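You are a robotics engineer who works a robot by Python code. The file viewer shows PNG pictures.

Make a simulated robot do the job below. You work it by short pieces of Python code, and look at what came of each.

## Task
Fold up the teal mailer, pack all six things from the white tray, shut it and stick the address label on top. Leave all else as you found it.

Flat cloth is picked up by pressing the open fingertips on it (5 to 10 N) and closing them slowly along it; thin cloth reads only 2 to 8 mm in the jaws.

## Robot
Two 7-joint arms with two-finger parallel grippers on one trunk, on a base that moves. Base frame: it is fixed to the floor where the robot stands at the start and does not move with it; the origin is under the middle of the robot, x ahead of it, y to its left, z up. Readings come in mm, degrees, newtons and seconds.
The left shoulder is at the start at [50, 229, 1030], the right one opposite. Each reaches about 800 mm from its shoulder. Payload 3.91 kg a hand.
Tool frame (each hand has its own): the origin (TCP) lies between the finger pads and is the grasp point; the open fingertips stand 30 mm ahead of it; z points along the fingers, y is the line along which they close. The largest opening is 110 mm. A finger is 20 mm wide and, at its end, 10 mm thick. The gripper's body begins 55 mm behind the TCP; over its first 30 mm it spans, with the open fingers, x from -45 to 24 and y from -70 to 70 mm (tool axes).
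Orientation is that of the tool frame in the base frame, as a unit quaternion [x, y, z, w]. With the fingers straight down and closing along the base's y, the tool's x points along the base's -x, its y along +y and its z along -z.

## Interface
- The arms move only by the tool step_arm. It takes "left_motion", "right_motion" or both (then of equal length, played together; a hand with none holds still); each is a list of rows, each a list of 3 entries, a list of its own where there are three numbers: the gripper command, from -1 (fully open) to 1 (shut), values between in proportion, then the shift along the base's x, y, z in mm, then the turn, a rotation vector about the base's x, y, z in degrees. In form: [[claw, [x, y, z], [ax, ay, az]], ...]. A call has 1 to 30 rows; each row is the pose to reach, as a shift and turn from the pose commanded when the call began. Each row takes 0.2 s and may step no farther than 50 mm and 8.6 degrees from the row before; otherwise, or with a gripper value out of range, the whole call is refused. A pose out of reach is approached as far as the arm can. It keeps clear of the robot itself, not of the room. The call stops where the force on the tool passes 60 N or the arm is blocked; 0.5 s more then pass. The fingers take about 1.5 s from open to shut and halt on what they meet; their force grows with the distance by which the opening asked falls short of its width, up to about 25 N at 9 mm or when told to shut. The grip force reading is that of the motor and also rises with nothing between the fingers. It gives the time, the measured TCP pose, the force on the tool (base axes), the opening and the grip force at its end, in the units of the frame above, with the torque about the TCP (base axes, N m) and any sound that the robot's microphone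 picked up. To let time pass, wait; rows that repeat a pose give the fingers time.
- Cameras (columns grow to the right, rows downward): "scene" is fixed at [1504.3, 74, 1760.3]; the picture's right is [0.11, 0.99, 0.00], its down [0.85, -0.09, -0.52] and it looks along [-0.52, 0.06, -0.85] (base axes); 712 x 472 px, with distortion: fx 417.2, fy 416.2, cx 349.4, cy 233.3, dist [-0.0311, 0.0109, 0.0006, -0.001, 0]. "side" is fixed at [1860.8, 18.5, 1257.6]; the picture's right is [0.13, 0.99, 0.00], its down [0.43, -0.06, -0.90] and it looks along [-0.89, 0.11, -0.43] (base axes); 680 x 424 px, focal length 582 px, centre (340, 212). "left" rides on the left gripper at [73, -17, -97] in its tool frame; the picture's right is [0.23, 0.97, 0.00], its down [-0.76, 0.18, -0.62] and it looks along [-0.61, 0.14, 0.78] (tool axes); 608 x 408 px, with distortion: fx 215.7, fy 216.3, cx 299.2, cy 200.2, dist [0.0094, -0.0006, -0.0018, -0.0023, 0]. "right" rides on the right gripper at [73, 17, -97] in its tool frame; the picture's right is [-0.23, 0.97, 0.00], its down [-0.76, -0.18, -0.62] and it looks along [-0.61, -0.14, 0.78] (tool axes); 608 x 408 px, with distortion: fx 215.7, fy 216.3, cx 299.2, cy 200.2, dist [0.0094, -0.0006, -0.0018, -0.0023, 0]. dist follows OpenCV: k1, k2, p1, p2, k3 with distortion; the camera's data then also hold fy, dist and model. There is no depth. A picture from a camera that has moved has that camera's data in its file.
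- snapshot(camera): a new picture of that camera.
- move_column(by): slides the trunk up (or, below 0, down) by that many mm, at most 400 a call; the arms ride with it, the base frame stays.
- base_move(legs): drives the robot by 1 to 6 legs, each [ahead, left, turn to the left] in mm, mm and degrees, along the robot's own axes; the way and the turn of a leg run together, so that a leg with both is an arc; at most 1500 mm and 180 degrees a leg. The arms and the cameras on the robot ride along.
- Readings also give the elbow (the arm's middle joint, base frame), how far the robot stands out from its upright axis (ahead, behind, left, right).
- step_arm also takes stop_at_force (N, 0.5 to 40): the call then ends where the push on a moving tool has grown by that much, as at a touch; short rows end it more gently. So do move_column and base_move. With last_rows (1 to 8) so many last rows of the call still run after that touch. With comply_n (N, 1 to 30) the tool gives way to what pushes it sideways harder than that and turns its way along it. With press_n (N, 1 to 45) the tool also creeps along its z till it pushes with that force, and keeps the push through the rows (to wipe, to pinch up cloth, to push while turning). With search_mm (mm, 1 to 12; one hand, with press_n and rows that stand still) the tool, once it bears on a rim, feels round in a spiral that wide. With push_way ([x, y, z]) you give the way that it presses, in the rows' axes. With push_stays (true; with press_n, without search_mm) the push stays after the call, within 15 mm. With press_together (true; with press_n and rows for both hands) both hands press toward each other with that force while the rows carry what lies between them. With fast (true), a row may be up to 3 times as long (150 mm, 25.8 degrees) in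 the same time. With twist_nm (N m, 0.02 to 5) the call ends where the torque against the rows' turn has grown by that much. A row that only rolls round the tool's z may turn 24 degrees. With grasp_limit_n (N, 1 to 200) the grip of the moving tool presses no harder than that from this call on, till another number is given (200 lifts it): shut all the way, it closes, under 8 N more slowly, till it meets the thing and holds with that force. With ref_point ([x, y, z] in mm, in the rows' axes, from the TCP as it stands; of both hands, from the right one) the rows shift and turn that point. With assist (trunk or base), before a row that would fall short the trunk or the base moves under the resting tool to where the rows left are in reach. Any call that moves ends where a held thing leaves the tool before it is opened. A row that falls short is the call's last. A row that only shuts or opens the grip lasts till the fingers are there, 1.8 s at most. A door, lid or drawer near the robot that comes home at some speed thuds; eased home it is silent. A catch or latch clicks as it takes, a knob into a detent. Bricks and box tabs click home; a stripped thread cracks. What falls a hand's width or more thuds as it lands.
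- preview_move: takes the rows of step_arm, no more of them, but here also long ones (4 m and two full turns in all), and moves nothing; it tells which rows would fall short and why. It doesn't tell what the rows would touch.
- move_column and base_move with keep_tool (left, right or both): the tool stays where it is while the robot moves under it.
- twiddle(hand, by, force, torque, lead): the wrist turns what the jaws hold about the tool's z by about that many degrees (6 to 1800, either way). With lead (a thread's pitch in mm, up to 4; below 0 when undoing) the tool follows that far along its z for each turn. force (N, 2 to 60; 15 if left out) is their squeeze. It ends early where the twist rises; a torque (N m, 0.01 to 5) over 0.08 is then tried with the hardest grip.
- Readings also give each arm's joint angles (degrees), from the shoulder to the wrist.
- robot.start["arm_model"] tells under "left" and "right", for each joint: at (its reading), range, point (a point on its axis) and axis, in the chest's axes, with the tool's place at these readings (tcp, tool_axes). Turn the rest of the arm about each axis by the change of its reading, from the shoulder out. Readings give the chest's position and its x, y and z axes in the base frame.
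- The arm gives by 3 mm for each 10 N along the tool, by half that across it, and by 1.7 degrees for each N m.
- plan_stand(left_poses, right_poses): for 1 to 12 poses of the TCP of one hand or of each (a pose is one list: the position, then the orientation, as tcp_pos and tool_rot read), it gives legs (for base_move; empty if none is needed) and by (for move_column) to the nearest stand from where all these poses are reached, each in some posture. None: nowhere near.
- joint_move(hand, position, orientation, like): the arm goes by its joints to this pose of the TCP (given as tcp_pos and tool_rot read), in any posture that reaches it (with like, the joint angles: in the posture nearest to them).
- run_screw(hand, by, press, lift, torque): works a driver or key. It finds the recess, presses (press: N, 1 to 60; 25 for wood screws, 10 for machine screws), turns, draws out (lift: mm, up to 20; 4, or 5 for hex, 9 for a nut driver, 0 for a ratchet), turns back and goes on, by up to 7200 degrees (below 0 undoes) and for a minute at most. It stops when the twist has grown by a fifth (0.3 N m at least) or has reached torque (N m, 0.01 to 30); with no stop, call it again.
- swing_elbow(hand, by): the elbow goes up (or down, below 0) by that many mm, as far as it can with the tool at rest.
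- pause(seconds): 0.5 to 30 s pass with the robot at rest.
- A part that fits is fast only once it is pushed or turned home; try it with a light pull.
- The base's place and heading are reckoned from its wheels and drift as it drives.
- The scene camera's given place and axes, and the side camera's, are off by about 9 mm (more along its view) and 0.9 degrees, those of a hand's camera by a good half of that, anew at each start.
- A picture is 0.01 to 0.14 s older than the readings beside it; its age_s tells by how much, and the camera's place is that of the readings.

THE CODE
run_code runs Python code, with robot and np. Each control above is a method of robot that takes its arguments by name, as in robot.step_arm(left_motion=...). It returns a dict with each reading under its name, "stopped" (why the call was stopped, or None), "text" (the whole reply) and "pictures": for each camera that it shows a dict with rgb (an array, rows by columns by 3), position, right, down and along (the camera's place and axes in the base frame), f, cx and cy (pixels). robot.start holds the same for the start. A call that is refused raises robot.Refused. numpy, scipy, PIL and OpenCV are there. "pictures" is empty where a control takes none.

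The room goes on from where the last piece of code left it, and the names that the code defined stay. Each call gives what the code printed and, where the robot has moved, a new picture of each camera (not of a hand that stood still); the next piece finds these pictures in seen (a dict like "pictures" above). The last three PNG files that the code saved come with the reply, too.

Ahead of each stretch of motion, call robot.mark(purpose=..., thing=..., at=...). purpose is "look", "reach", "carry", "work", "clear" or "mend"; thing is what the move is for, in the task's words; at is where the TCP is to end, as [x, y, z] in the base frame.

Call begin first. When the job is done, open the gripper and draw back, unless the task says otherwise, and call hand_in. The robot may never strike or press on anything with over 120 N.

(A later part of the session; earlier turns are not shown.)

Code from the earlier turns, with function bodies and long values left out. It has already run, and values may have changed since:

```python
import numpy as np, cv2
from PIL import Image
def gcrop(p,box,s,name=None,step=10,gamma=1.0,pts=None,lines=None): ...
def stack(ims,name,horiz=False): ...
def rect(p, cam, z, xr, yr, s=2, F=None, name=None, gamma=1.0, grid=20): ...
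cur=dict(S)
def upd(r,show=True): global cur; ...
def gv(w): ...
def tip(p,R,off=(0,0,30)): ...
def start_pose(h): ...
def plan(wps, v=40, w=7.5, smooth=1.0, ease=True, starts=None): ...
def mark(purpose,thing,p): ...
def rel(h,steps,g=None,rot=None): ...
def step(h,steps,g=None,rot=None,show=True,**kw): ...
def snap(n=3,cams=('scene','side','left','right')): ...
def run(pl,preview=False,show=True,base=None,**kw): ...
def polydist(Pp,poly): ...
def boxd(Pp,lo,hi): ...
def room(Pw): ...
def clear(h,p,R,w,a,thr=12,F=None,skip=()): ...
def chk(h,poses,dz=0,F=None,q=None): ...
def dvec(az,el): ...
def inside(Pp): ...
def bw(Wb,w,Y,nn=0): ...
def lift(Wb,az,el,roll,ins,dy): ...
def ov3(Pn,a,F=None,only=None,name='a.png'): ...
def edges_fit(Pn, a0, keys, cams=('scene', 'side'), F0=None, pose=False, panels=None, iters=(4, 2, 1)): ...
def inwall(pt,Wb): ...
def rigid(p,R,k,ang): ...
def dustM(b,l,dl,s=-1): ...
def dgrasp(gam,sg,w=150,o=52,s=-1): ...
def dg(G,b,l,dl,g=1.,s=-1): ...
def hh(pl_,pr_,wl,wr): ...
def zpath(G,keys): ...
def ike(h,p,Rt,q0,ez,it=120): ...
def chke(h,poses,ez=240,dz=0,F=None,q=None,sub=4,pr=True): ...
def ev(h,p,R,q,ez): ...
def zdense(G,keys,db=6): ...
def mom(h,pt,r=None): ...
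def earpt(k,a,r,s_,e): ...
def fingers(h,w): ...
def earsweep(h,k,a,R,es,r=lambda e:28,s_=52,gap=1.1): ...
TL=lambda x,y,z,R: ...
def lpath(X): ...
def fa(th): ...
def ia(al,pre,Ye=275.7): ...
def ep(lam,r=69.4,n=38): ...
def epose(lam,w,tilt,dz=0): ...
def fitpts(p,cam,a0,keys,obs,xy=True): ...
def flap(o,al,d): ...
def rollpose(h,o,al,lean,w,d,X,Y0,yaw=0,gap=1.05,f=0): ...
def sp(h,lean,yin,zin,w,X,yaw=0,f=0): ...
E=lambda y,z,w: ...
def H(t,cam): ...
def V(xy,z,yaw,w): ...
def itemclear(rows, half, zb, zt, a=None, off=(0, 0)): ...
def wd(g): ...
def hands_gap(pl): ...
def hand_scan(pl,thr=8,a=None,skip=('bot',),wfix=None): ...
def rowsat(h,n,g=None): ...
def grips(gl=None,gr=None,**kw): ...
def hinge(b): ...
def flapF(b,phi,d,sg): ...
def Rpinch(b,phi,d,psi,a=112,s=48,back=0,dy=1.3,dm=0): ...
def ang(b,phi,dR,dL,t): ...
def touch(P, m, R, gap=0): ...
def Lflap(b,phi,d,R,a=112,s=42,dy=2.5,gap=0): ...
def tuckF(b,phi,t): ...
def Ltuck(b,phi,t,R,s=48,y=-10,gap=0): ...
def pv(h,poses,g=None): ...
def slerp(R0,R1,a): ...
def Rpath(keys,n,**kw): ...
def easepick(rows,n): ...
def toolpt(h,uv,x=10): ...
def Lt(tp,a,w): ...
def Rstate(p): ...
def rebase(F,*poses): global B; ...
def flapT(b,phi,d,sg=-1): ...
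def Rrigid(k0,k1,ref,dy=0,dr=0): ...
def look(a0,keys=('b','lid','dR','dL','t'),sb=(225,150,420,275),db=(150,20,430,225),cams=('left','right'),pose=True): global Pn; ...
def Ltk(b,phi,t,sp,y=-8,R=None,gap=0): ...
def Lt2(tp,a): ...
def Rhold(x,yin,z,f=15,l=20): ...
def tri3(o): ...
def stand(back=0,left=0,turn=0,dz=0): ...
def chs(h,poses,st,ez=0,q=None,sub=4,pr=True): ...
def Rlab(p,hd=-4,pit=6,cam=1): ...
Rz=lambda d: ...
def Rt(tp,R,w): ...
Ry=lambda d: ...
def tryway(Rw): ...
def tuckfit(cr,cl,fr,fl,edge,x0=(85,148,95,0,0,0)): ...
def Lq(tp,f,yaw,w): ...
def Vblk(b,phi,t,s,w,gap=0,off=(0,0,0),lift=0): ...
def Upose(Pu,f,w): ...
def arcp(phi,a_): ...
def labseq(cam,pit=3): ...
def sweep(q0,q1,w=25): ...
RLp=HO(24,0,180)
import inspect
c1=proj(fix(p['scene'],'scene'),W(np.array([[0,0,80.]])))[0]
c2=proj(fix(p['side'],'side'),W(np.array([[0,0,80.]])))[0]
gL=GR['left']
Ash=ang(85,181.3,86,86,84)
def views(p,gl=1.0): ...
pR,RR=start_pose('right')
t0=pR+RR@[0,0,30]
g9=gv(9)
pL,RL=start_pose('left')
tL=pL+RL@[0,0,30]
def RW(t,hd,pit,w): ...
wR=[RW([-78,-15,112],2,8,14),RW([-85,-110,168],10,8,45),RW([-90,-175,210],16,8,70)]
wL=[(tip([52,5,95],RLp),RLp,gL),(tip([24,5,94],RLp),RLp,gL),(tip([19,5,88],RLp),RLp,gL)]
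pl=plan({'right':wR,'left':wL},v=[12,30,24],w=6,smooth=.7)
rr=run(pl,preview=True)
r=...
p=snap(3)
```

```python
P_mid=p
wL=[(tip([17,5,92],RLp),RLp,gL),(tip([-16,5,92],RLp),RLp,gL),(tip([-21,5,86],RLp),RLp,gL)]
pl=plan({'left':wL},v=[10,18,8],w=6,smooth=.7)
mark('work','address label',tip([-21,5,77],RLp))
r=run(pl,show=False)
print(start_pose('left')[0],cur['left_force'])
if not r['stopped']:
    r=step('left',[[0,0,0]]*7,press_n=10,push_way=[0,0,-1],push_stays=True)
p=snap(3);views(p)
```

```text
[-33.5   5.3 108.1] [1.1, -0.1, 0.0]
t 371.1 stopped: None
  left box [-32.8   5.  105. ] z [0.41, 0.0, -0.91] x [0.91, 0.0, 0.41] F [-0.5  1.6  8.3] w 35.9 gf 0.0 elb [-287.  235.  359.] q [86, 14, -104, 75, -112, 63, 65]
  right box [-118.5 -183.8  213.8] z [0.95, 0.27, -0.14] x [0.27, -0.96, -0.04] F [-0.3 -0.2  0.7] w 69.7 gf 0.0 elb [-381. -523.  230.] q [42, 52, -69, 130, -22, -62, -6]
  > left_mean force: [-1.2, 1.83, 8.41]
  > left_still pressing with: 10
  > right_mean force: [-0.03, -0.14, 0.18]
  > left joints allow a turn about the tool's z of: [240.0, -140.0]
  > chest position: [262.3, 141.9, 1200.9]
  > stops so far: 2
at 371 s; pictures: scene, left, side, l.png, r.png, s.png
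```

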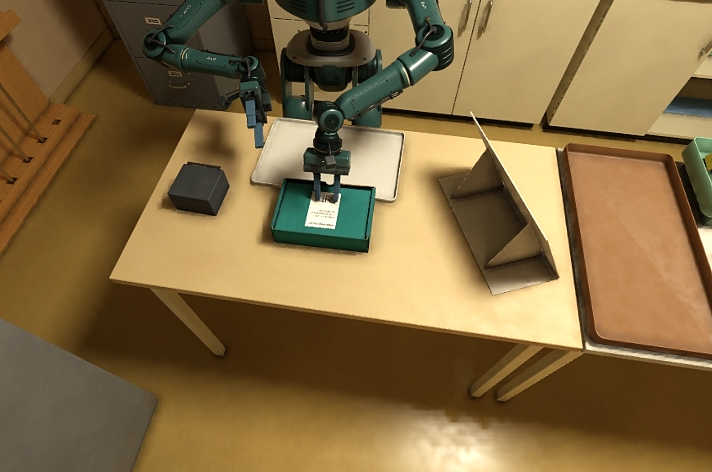

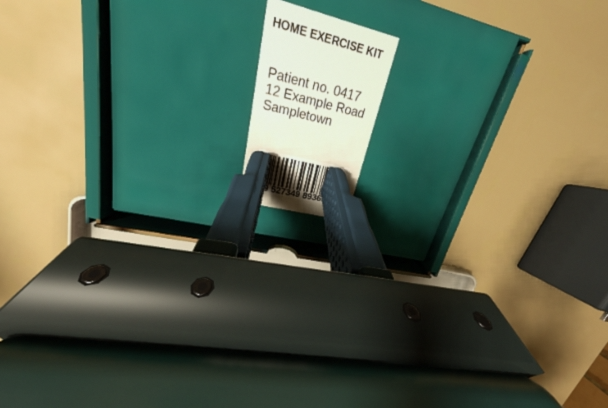

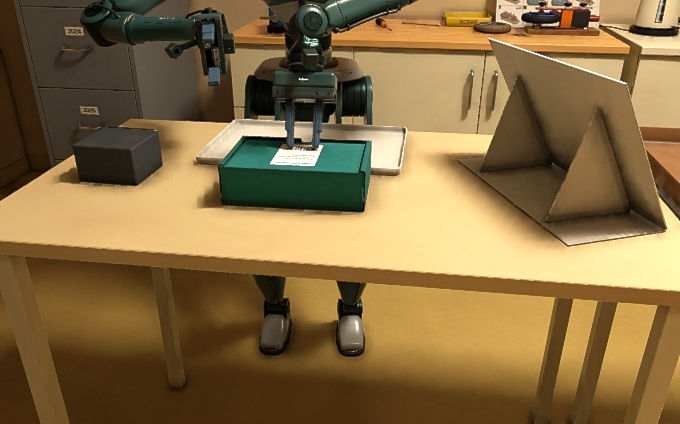

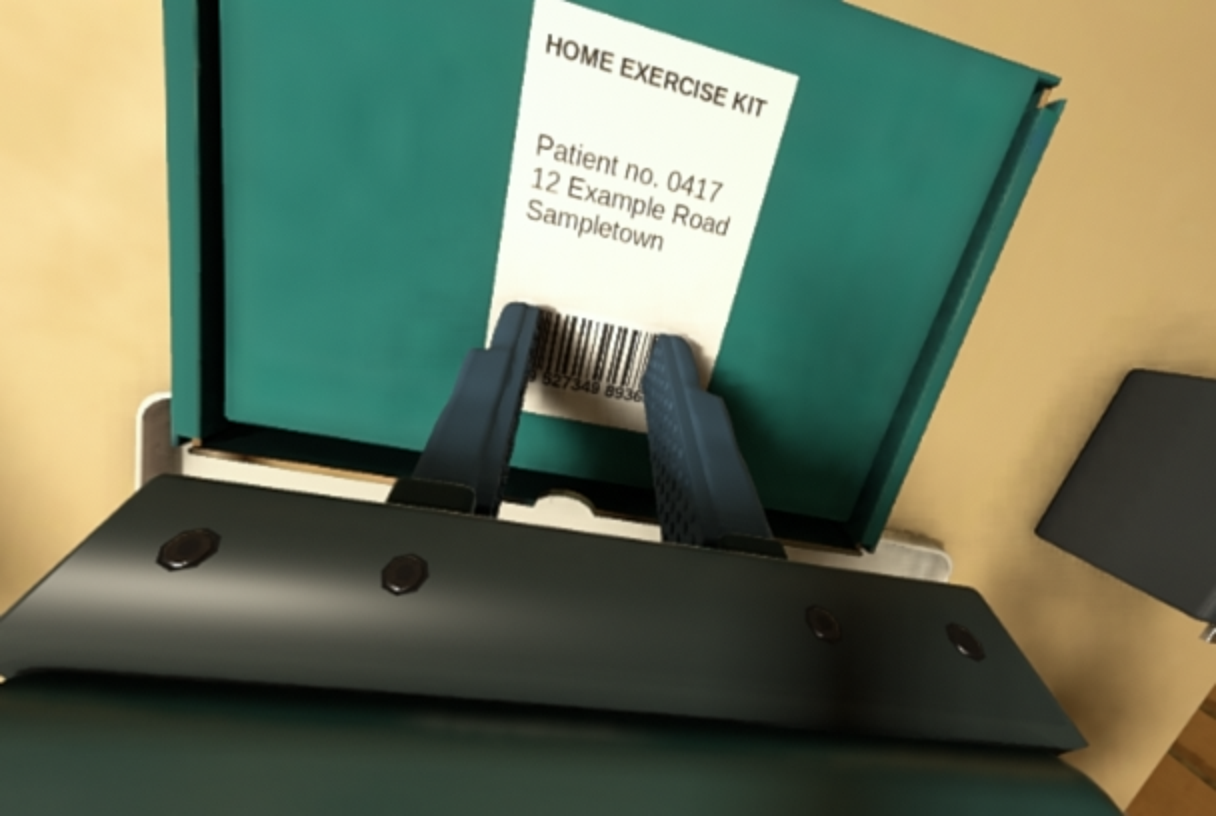

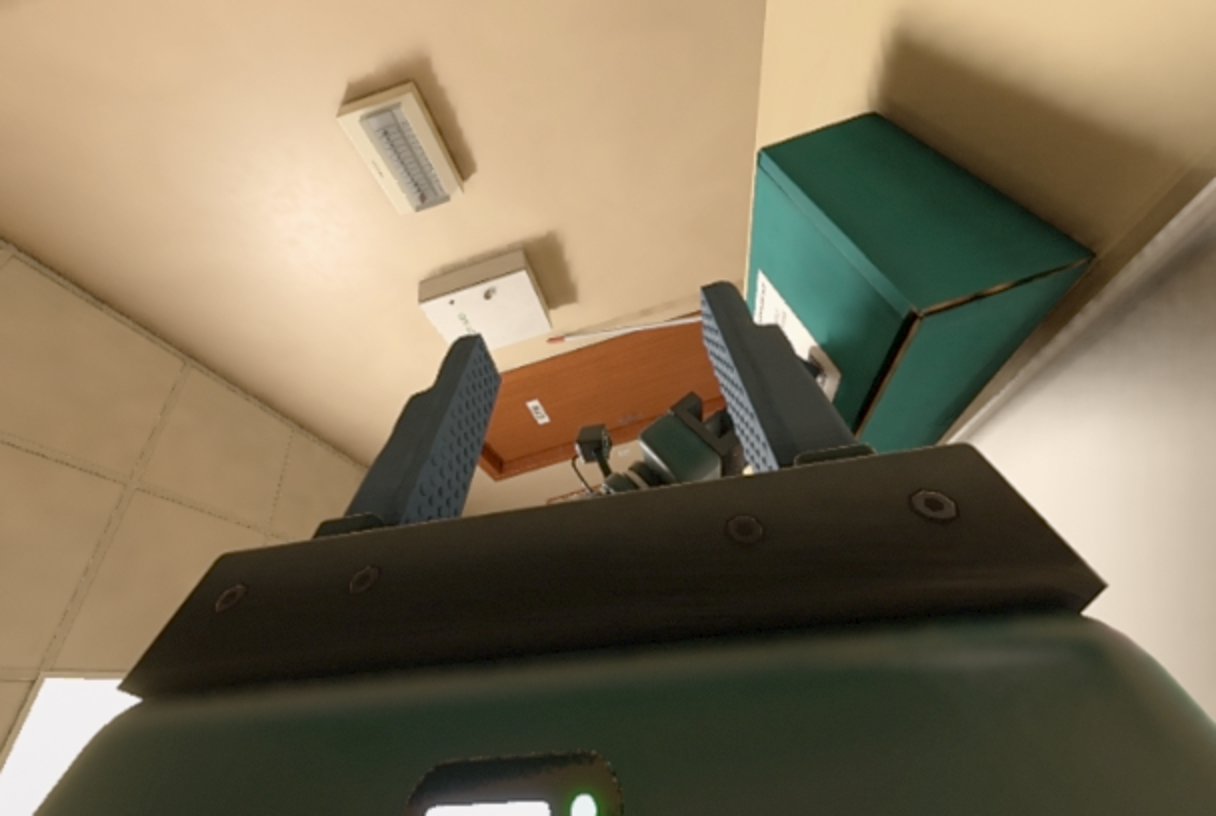

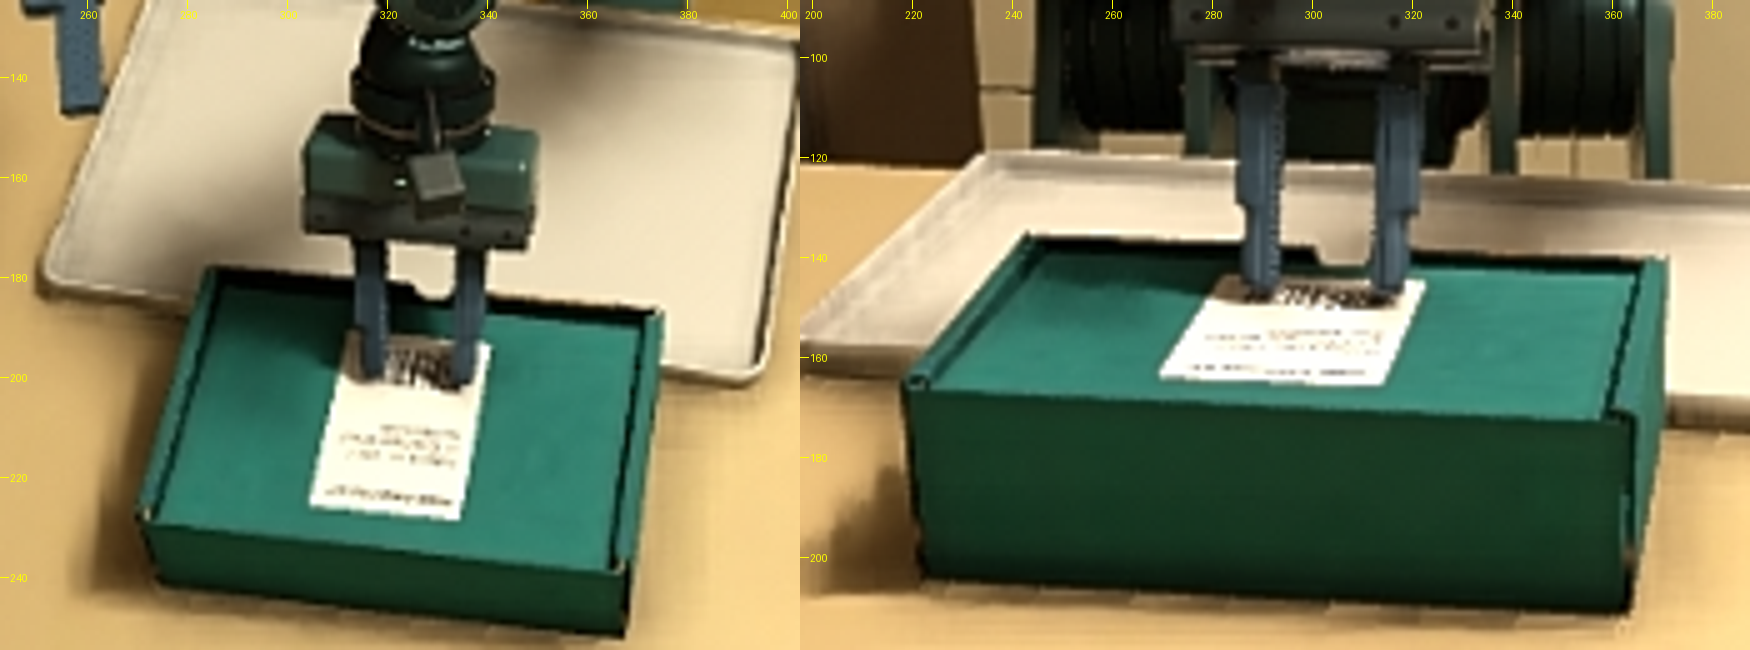

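```python
P_near=p
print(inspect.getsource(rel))
a0=rect(p['left'],'left',74,(-100,100),(-135,135),s=4,grid=20);a0.save('a.png')
mark('work','address label',tip([-29,5,77],RLp))
r=step('left',[[-x,0,0] for x in (1.5,3.5,5.5,7.5,9,9.5)],press_n=10,push_way=[0,0,-1],push_stays=True)
p=snap(3)
rect(p['left'],'left',74,(-100,100),(-135,135),s=4,grid=20).save('b.png')
def sv(p):
    a=gcrop(p['scene'],(int(c1[0]-80),int(c1[1]-50),int(c1[0]+80),int(c1[1]+50)),5,step=20)
    b=gcrop(p['side'],(int(c2[0]-100),int(c2[1]-30),int(c2[0]+90),int(c2[1]+70)),5,step=20)
    return stack([a,b],'s.png',True)
stack([sv(P_near),sv(p)],'s.png',False)
```

```text
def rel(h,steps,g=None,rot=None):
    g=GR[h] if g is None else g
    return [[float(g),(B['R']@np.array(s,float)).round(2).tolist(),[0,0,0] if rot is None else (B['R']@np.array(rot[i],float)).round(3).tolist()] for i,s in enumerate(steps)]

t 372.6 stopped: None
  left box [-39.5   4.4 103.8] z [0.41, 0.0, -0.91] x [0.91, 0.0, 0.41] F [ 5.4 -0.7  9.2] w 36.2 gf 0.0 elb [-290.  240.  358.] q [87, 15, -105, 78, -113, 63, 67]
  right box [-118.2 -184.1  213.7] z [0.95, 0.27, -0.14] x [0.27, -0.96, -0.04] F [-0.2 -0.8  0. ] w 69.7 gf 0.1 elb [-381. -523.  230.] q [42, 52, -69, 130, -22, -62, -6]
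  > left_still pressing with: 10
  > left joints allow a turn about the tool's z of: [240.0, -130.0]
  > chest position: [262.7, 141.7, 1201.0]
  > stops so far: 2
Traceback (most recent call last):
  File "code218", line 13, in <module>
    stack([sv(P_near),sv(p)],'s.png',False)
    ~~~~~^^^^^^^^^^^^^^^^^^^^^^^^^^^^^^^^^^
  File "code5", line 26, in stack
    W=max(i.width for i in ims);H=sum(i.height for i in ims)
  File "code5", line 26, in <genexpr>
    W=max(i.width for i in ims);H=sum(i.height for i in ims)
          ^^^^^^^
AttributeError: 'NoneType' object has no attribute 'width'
at 373 s; pictures: scene, left, side, a.png, b.png, s.png
```

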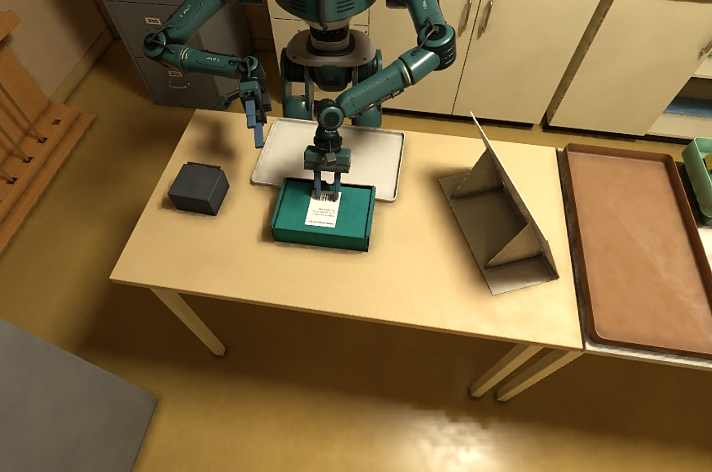

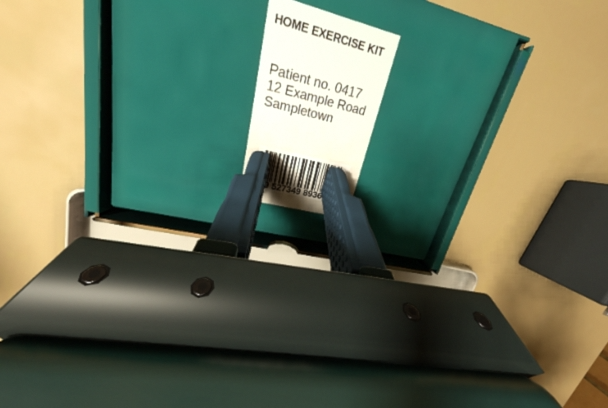

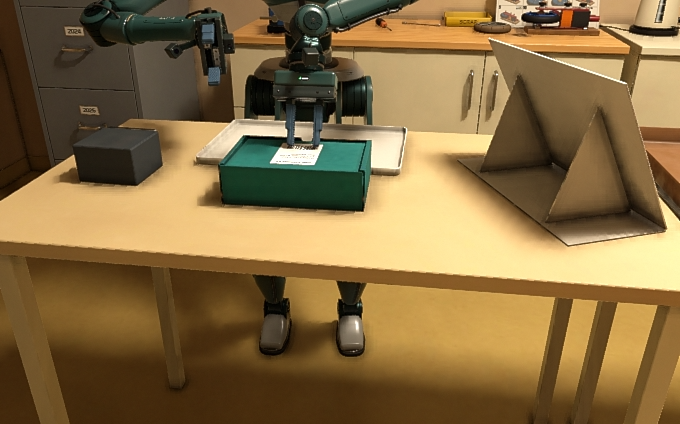

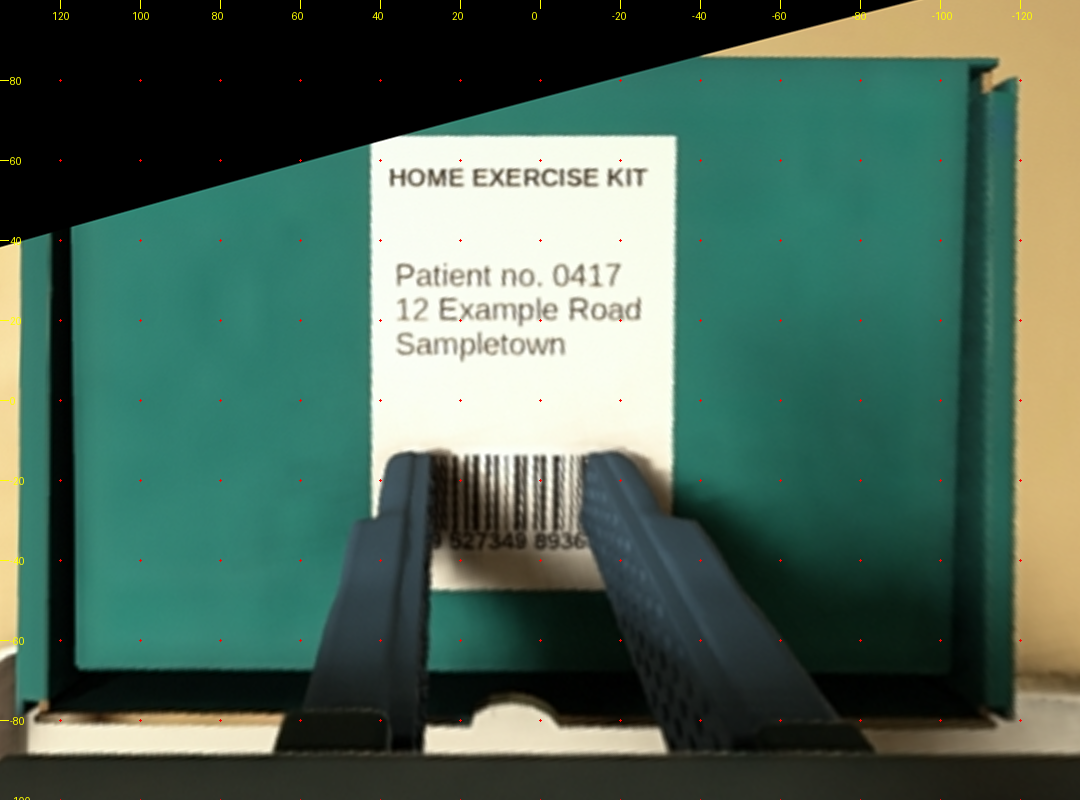

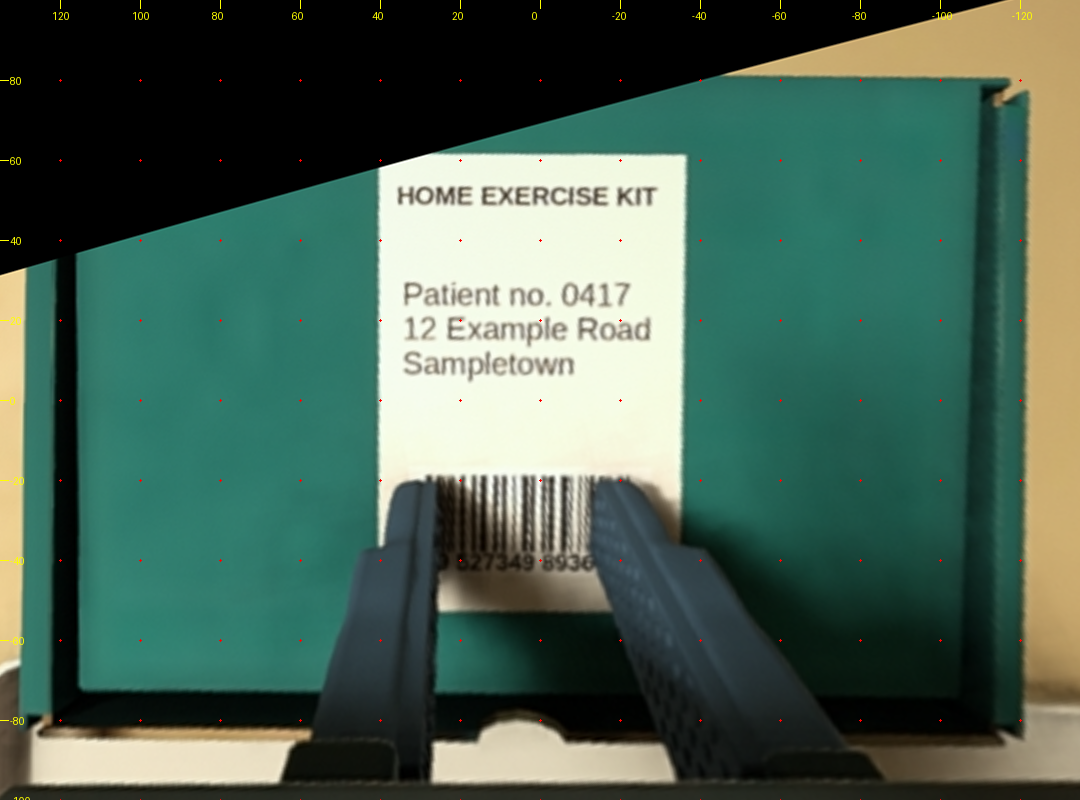

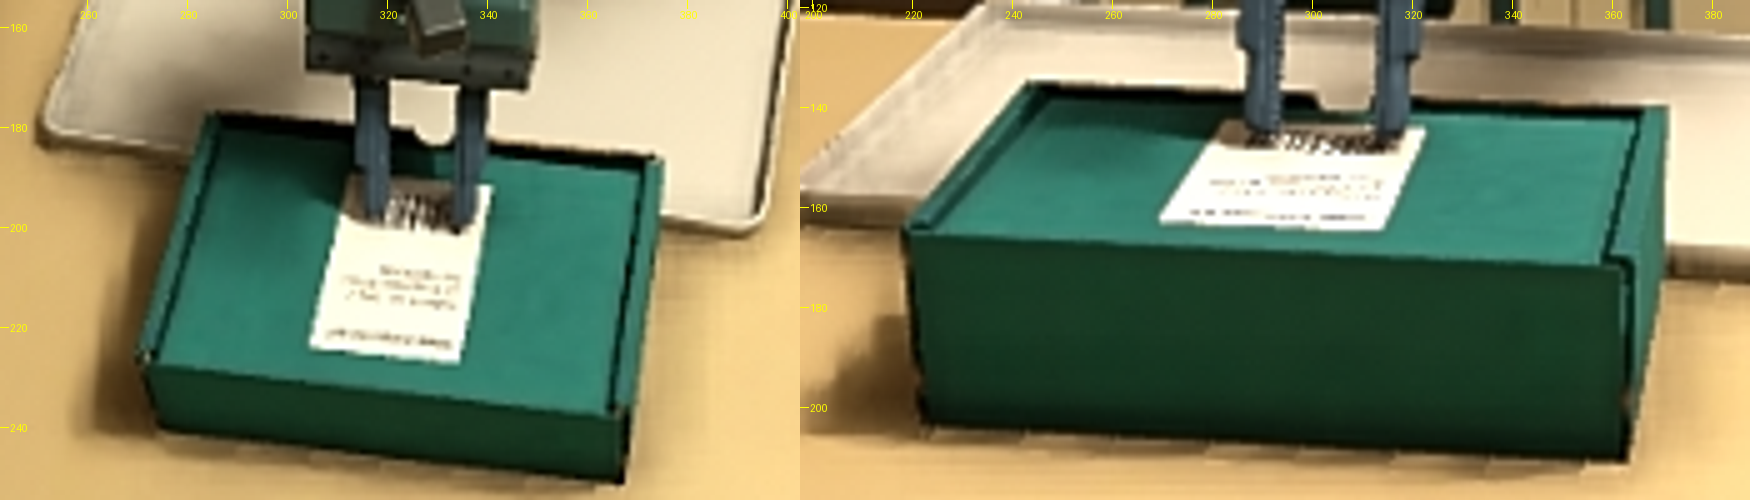

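```python
wL=[(tip([-25,5,100],RLp),RLp,gL),(tip([-32,60,170],RLp),RLp,gv(55)),(tip([-45,130,215],RLp),RLp,gv(80))]
pl=plan({'left':wL},v=[10,30,30],w=6,smooth=.7)
rr=run(pl,preview=True)
assert 'every row' in rr['text']
mark('clear','teal mailer',wL[-1][0])
r=run(pl)
p=snap(4);P_end=p
Image.fromarray(p['left']['rgb']).resize((1216,816),Image.BICUBIC).save('l.png')
gcrop(p['right'],(340,30,590,250),5,'r.png',step=20,gamma=.55)
sv(p)
```

```text
10 every row is in reach
t 375.2 stopped: None
  left box [-61.1 130.3 236.4] z [0.39, 0.0, -0.92] x [0.92, -0.0, 0.39] F [-0.1 -0.2  0.8] w 79.6 gf 0.1 elb [-347.  343.  418.] q [99, 37, -98, 92, -101, 73, 52]
  right box [-117.5 -184.1  214.5] z [0.95, 0.27, -0.14] x [0.27, -0.96, -0.04] F [-0.4  0.4  0.2] w 69.7 gf 0.1 elb [-381. -523.  230.] q [42, 52, -69, 130, -22, -62, -6]
  > left joints allow a turn about the tool's z of: [220.0, -120.0]
  > chest position: [262.4, 142.3, 1201.9]
  > stops so far: 2
at 375 s; pictures: scene, left, side, l.png, r.png, s.png
```

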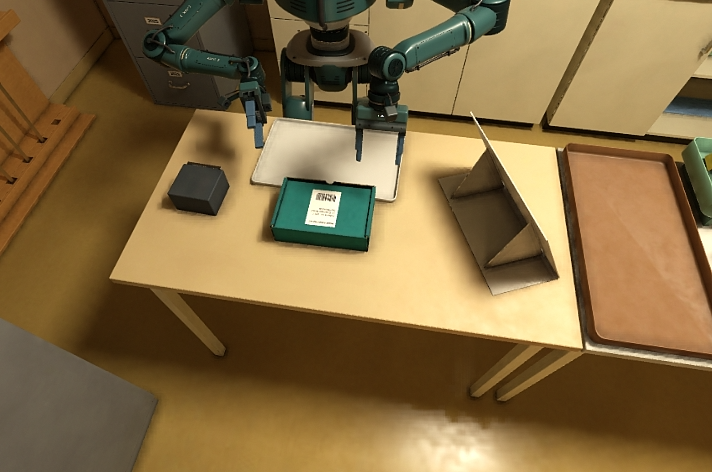

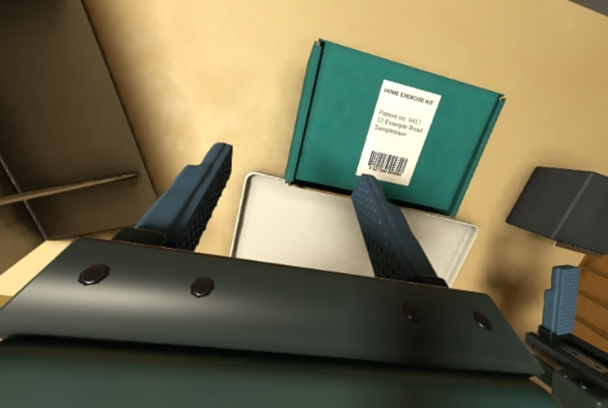

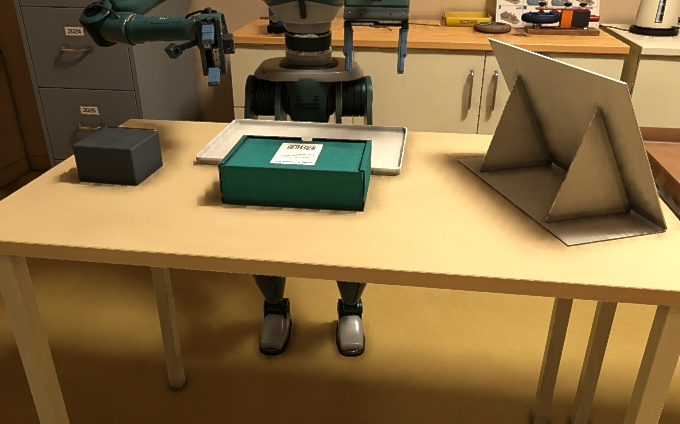

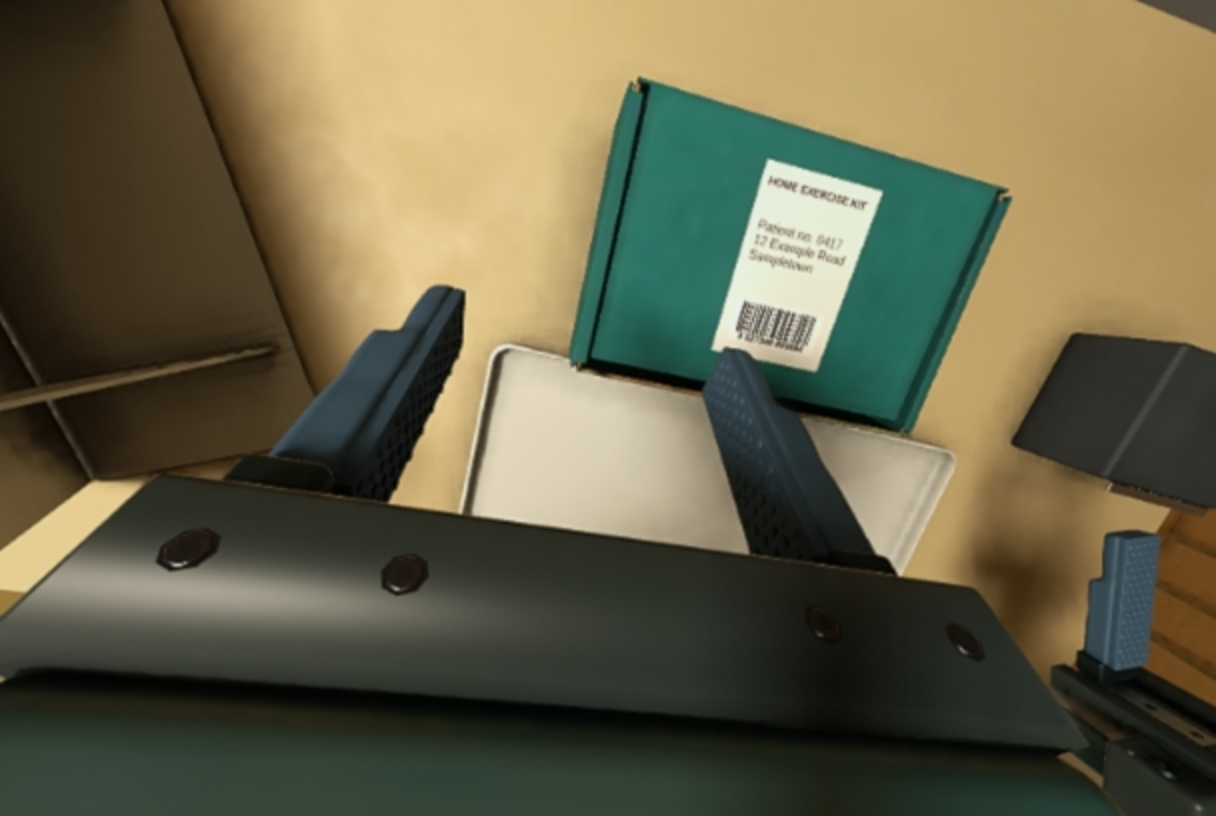

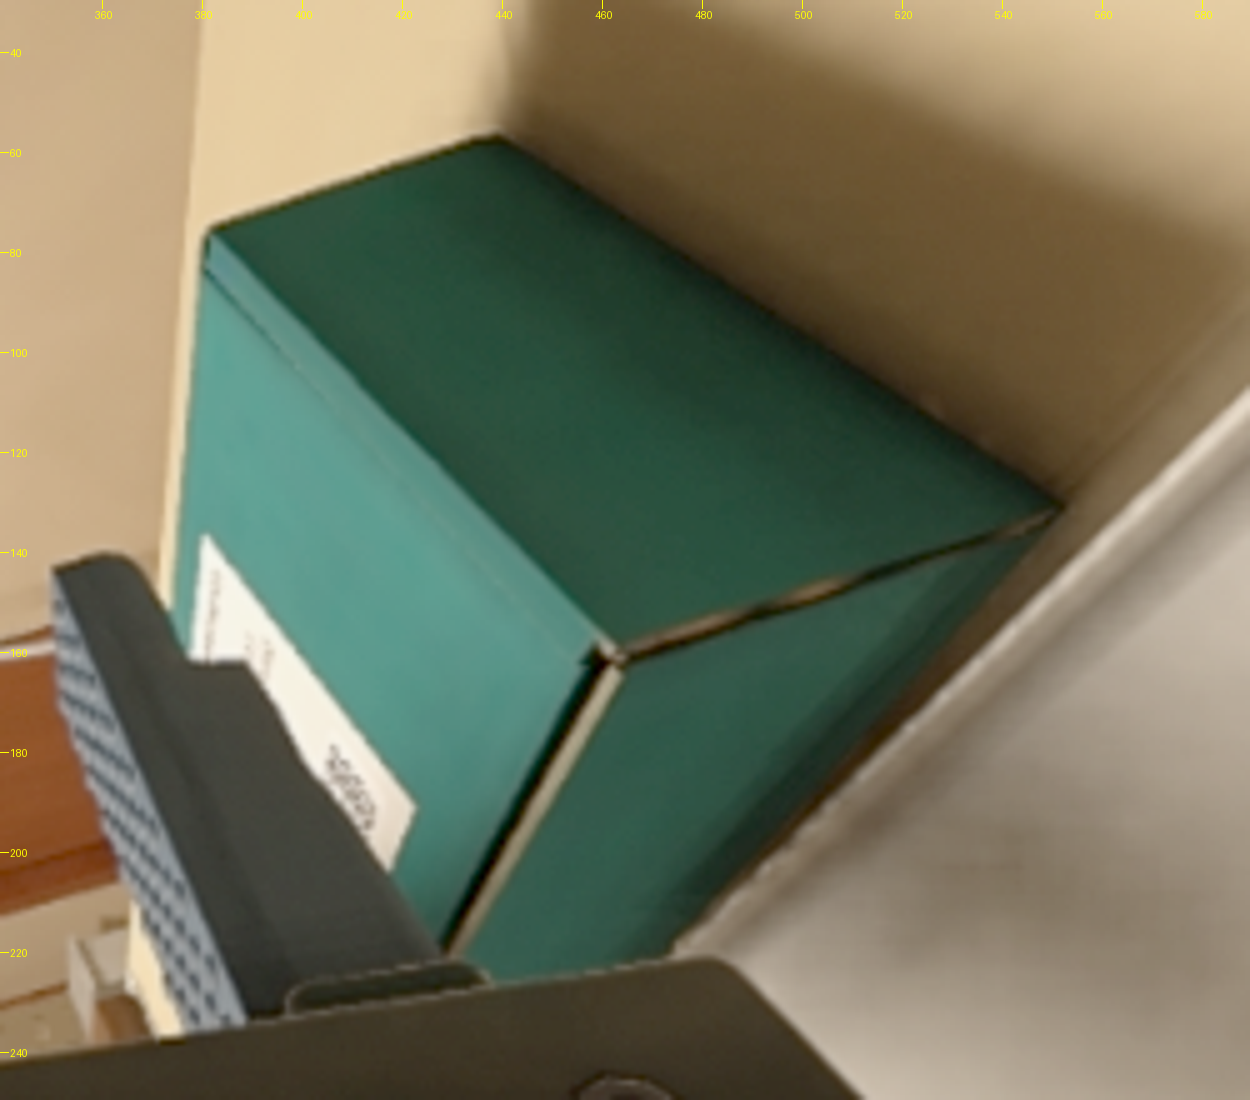

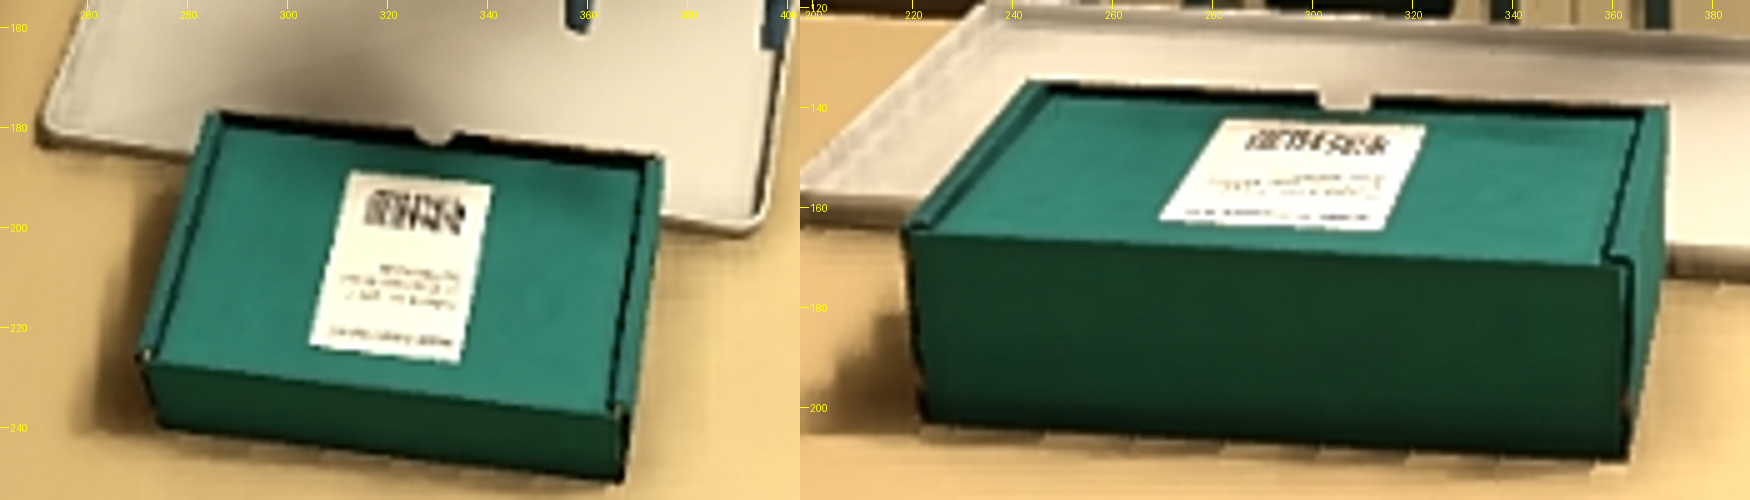

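```python
r=robot.pause(seconds=4);upd(r,False)
p=snap(4)
for c in('scene','side'):
    print(c,'change while waiting',np.percentile(np.abs(p[c]['rgb'].astype(float)-P_end[c]['rgb']).max(2),[50,99,99.9]))
S=robot.start['pictures']
stack([Image.fromarray(S['scene']['rgb']),Image.fromarray(p['scene']['rgb'])],'a.png',True)
stack([Image.fromarray(S['side']['rgb']),Image.fromarray(p['side']['rgb'])],'b.png',True)
a=rect(p['left'],'left',74,(-110,100),(-140,140),s=4,grid=20,name='c.png')
```

```text
scene change while waiting [ 1.  3. 17.]
side change while waiting [ 1.  3. 19.]
at 379 s; pictures: scene, side, a.png, b.png, c.png
```

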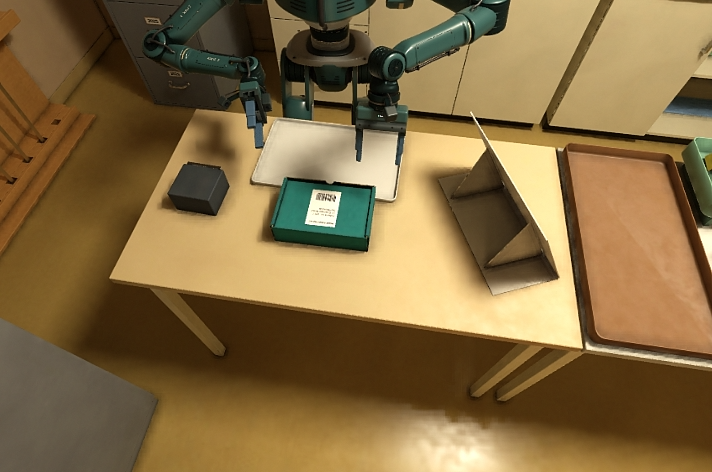

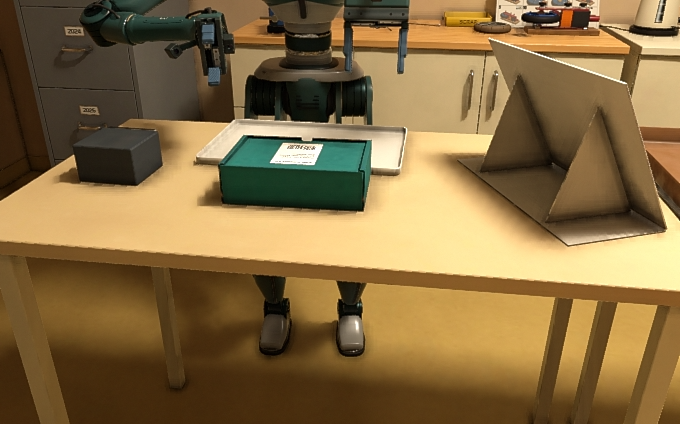

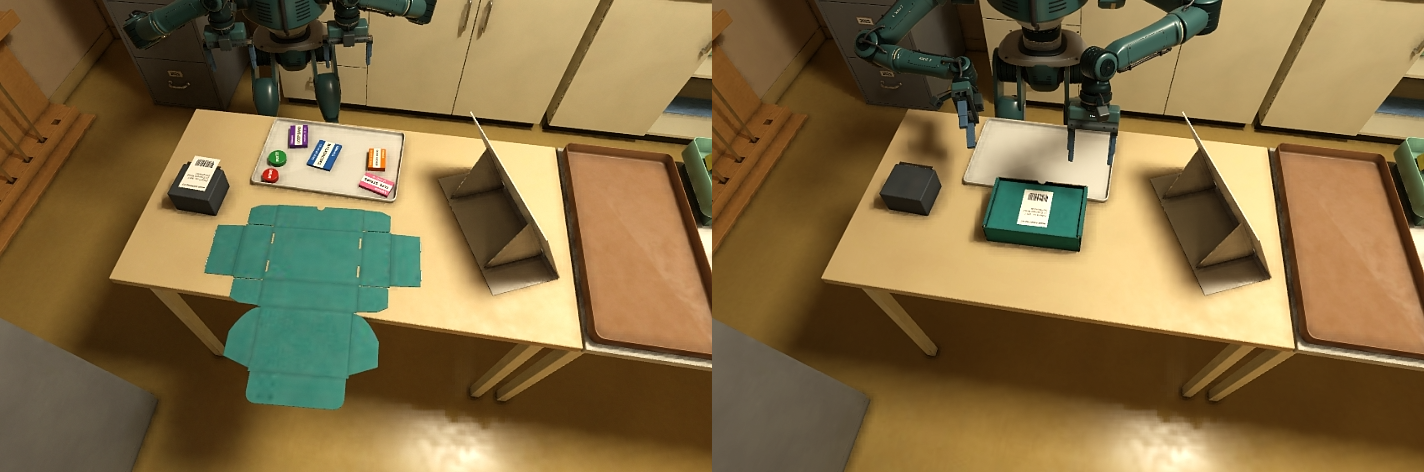

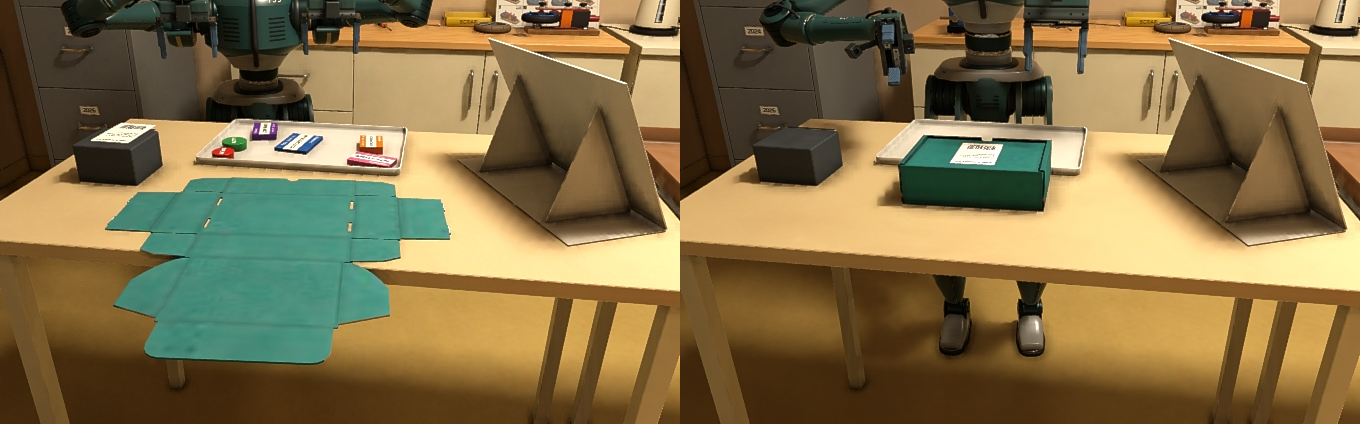

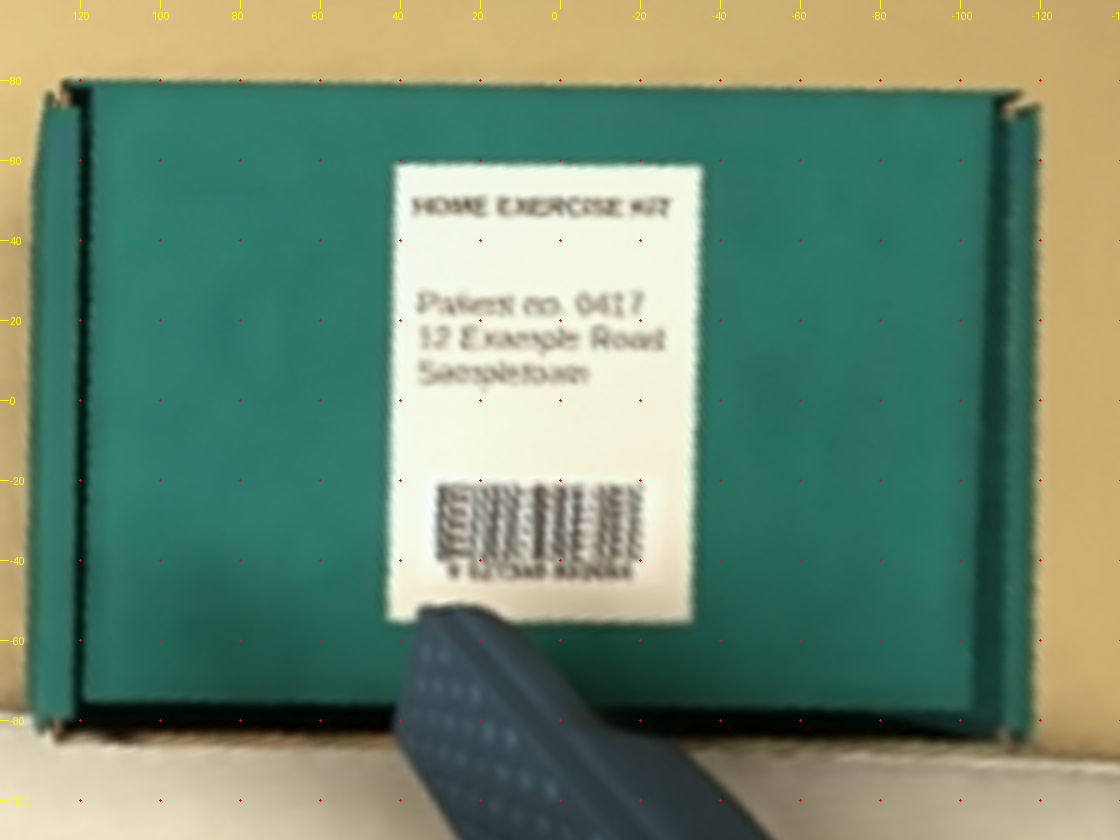

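Request:
hand_in()

```text
Handed in.
```

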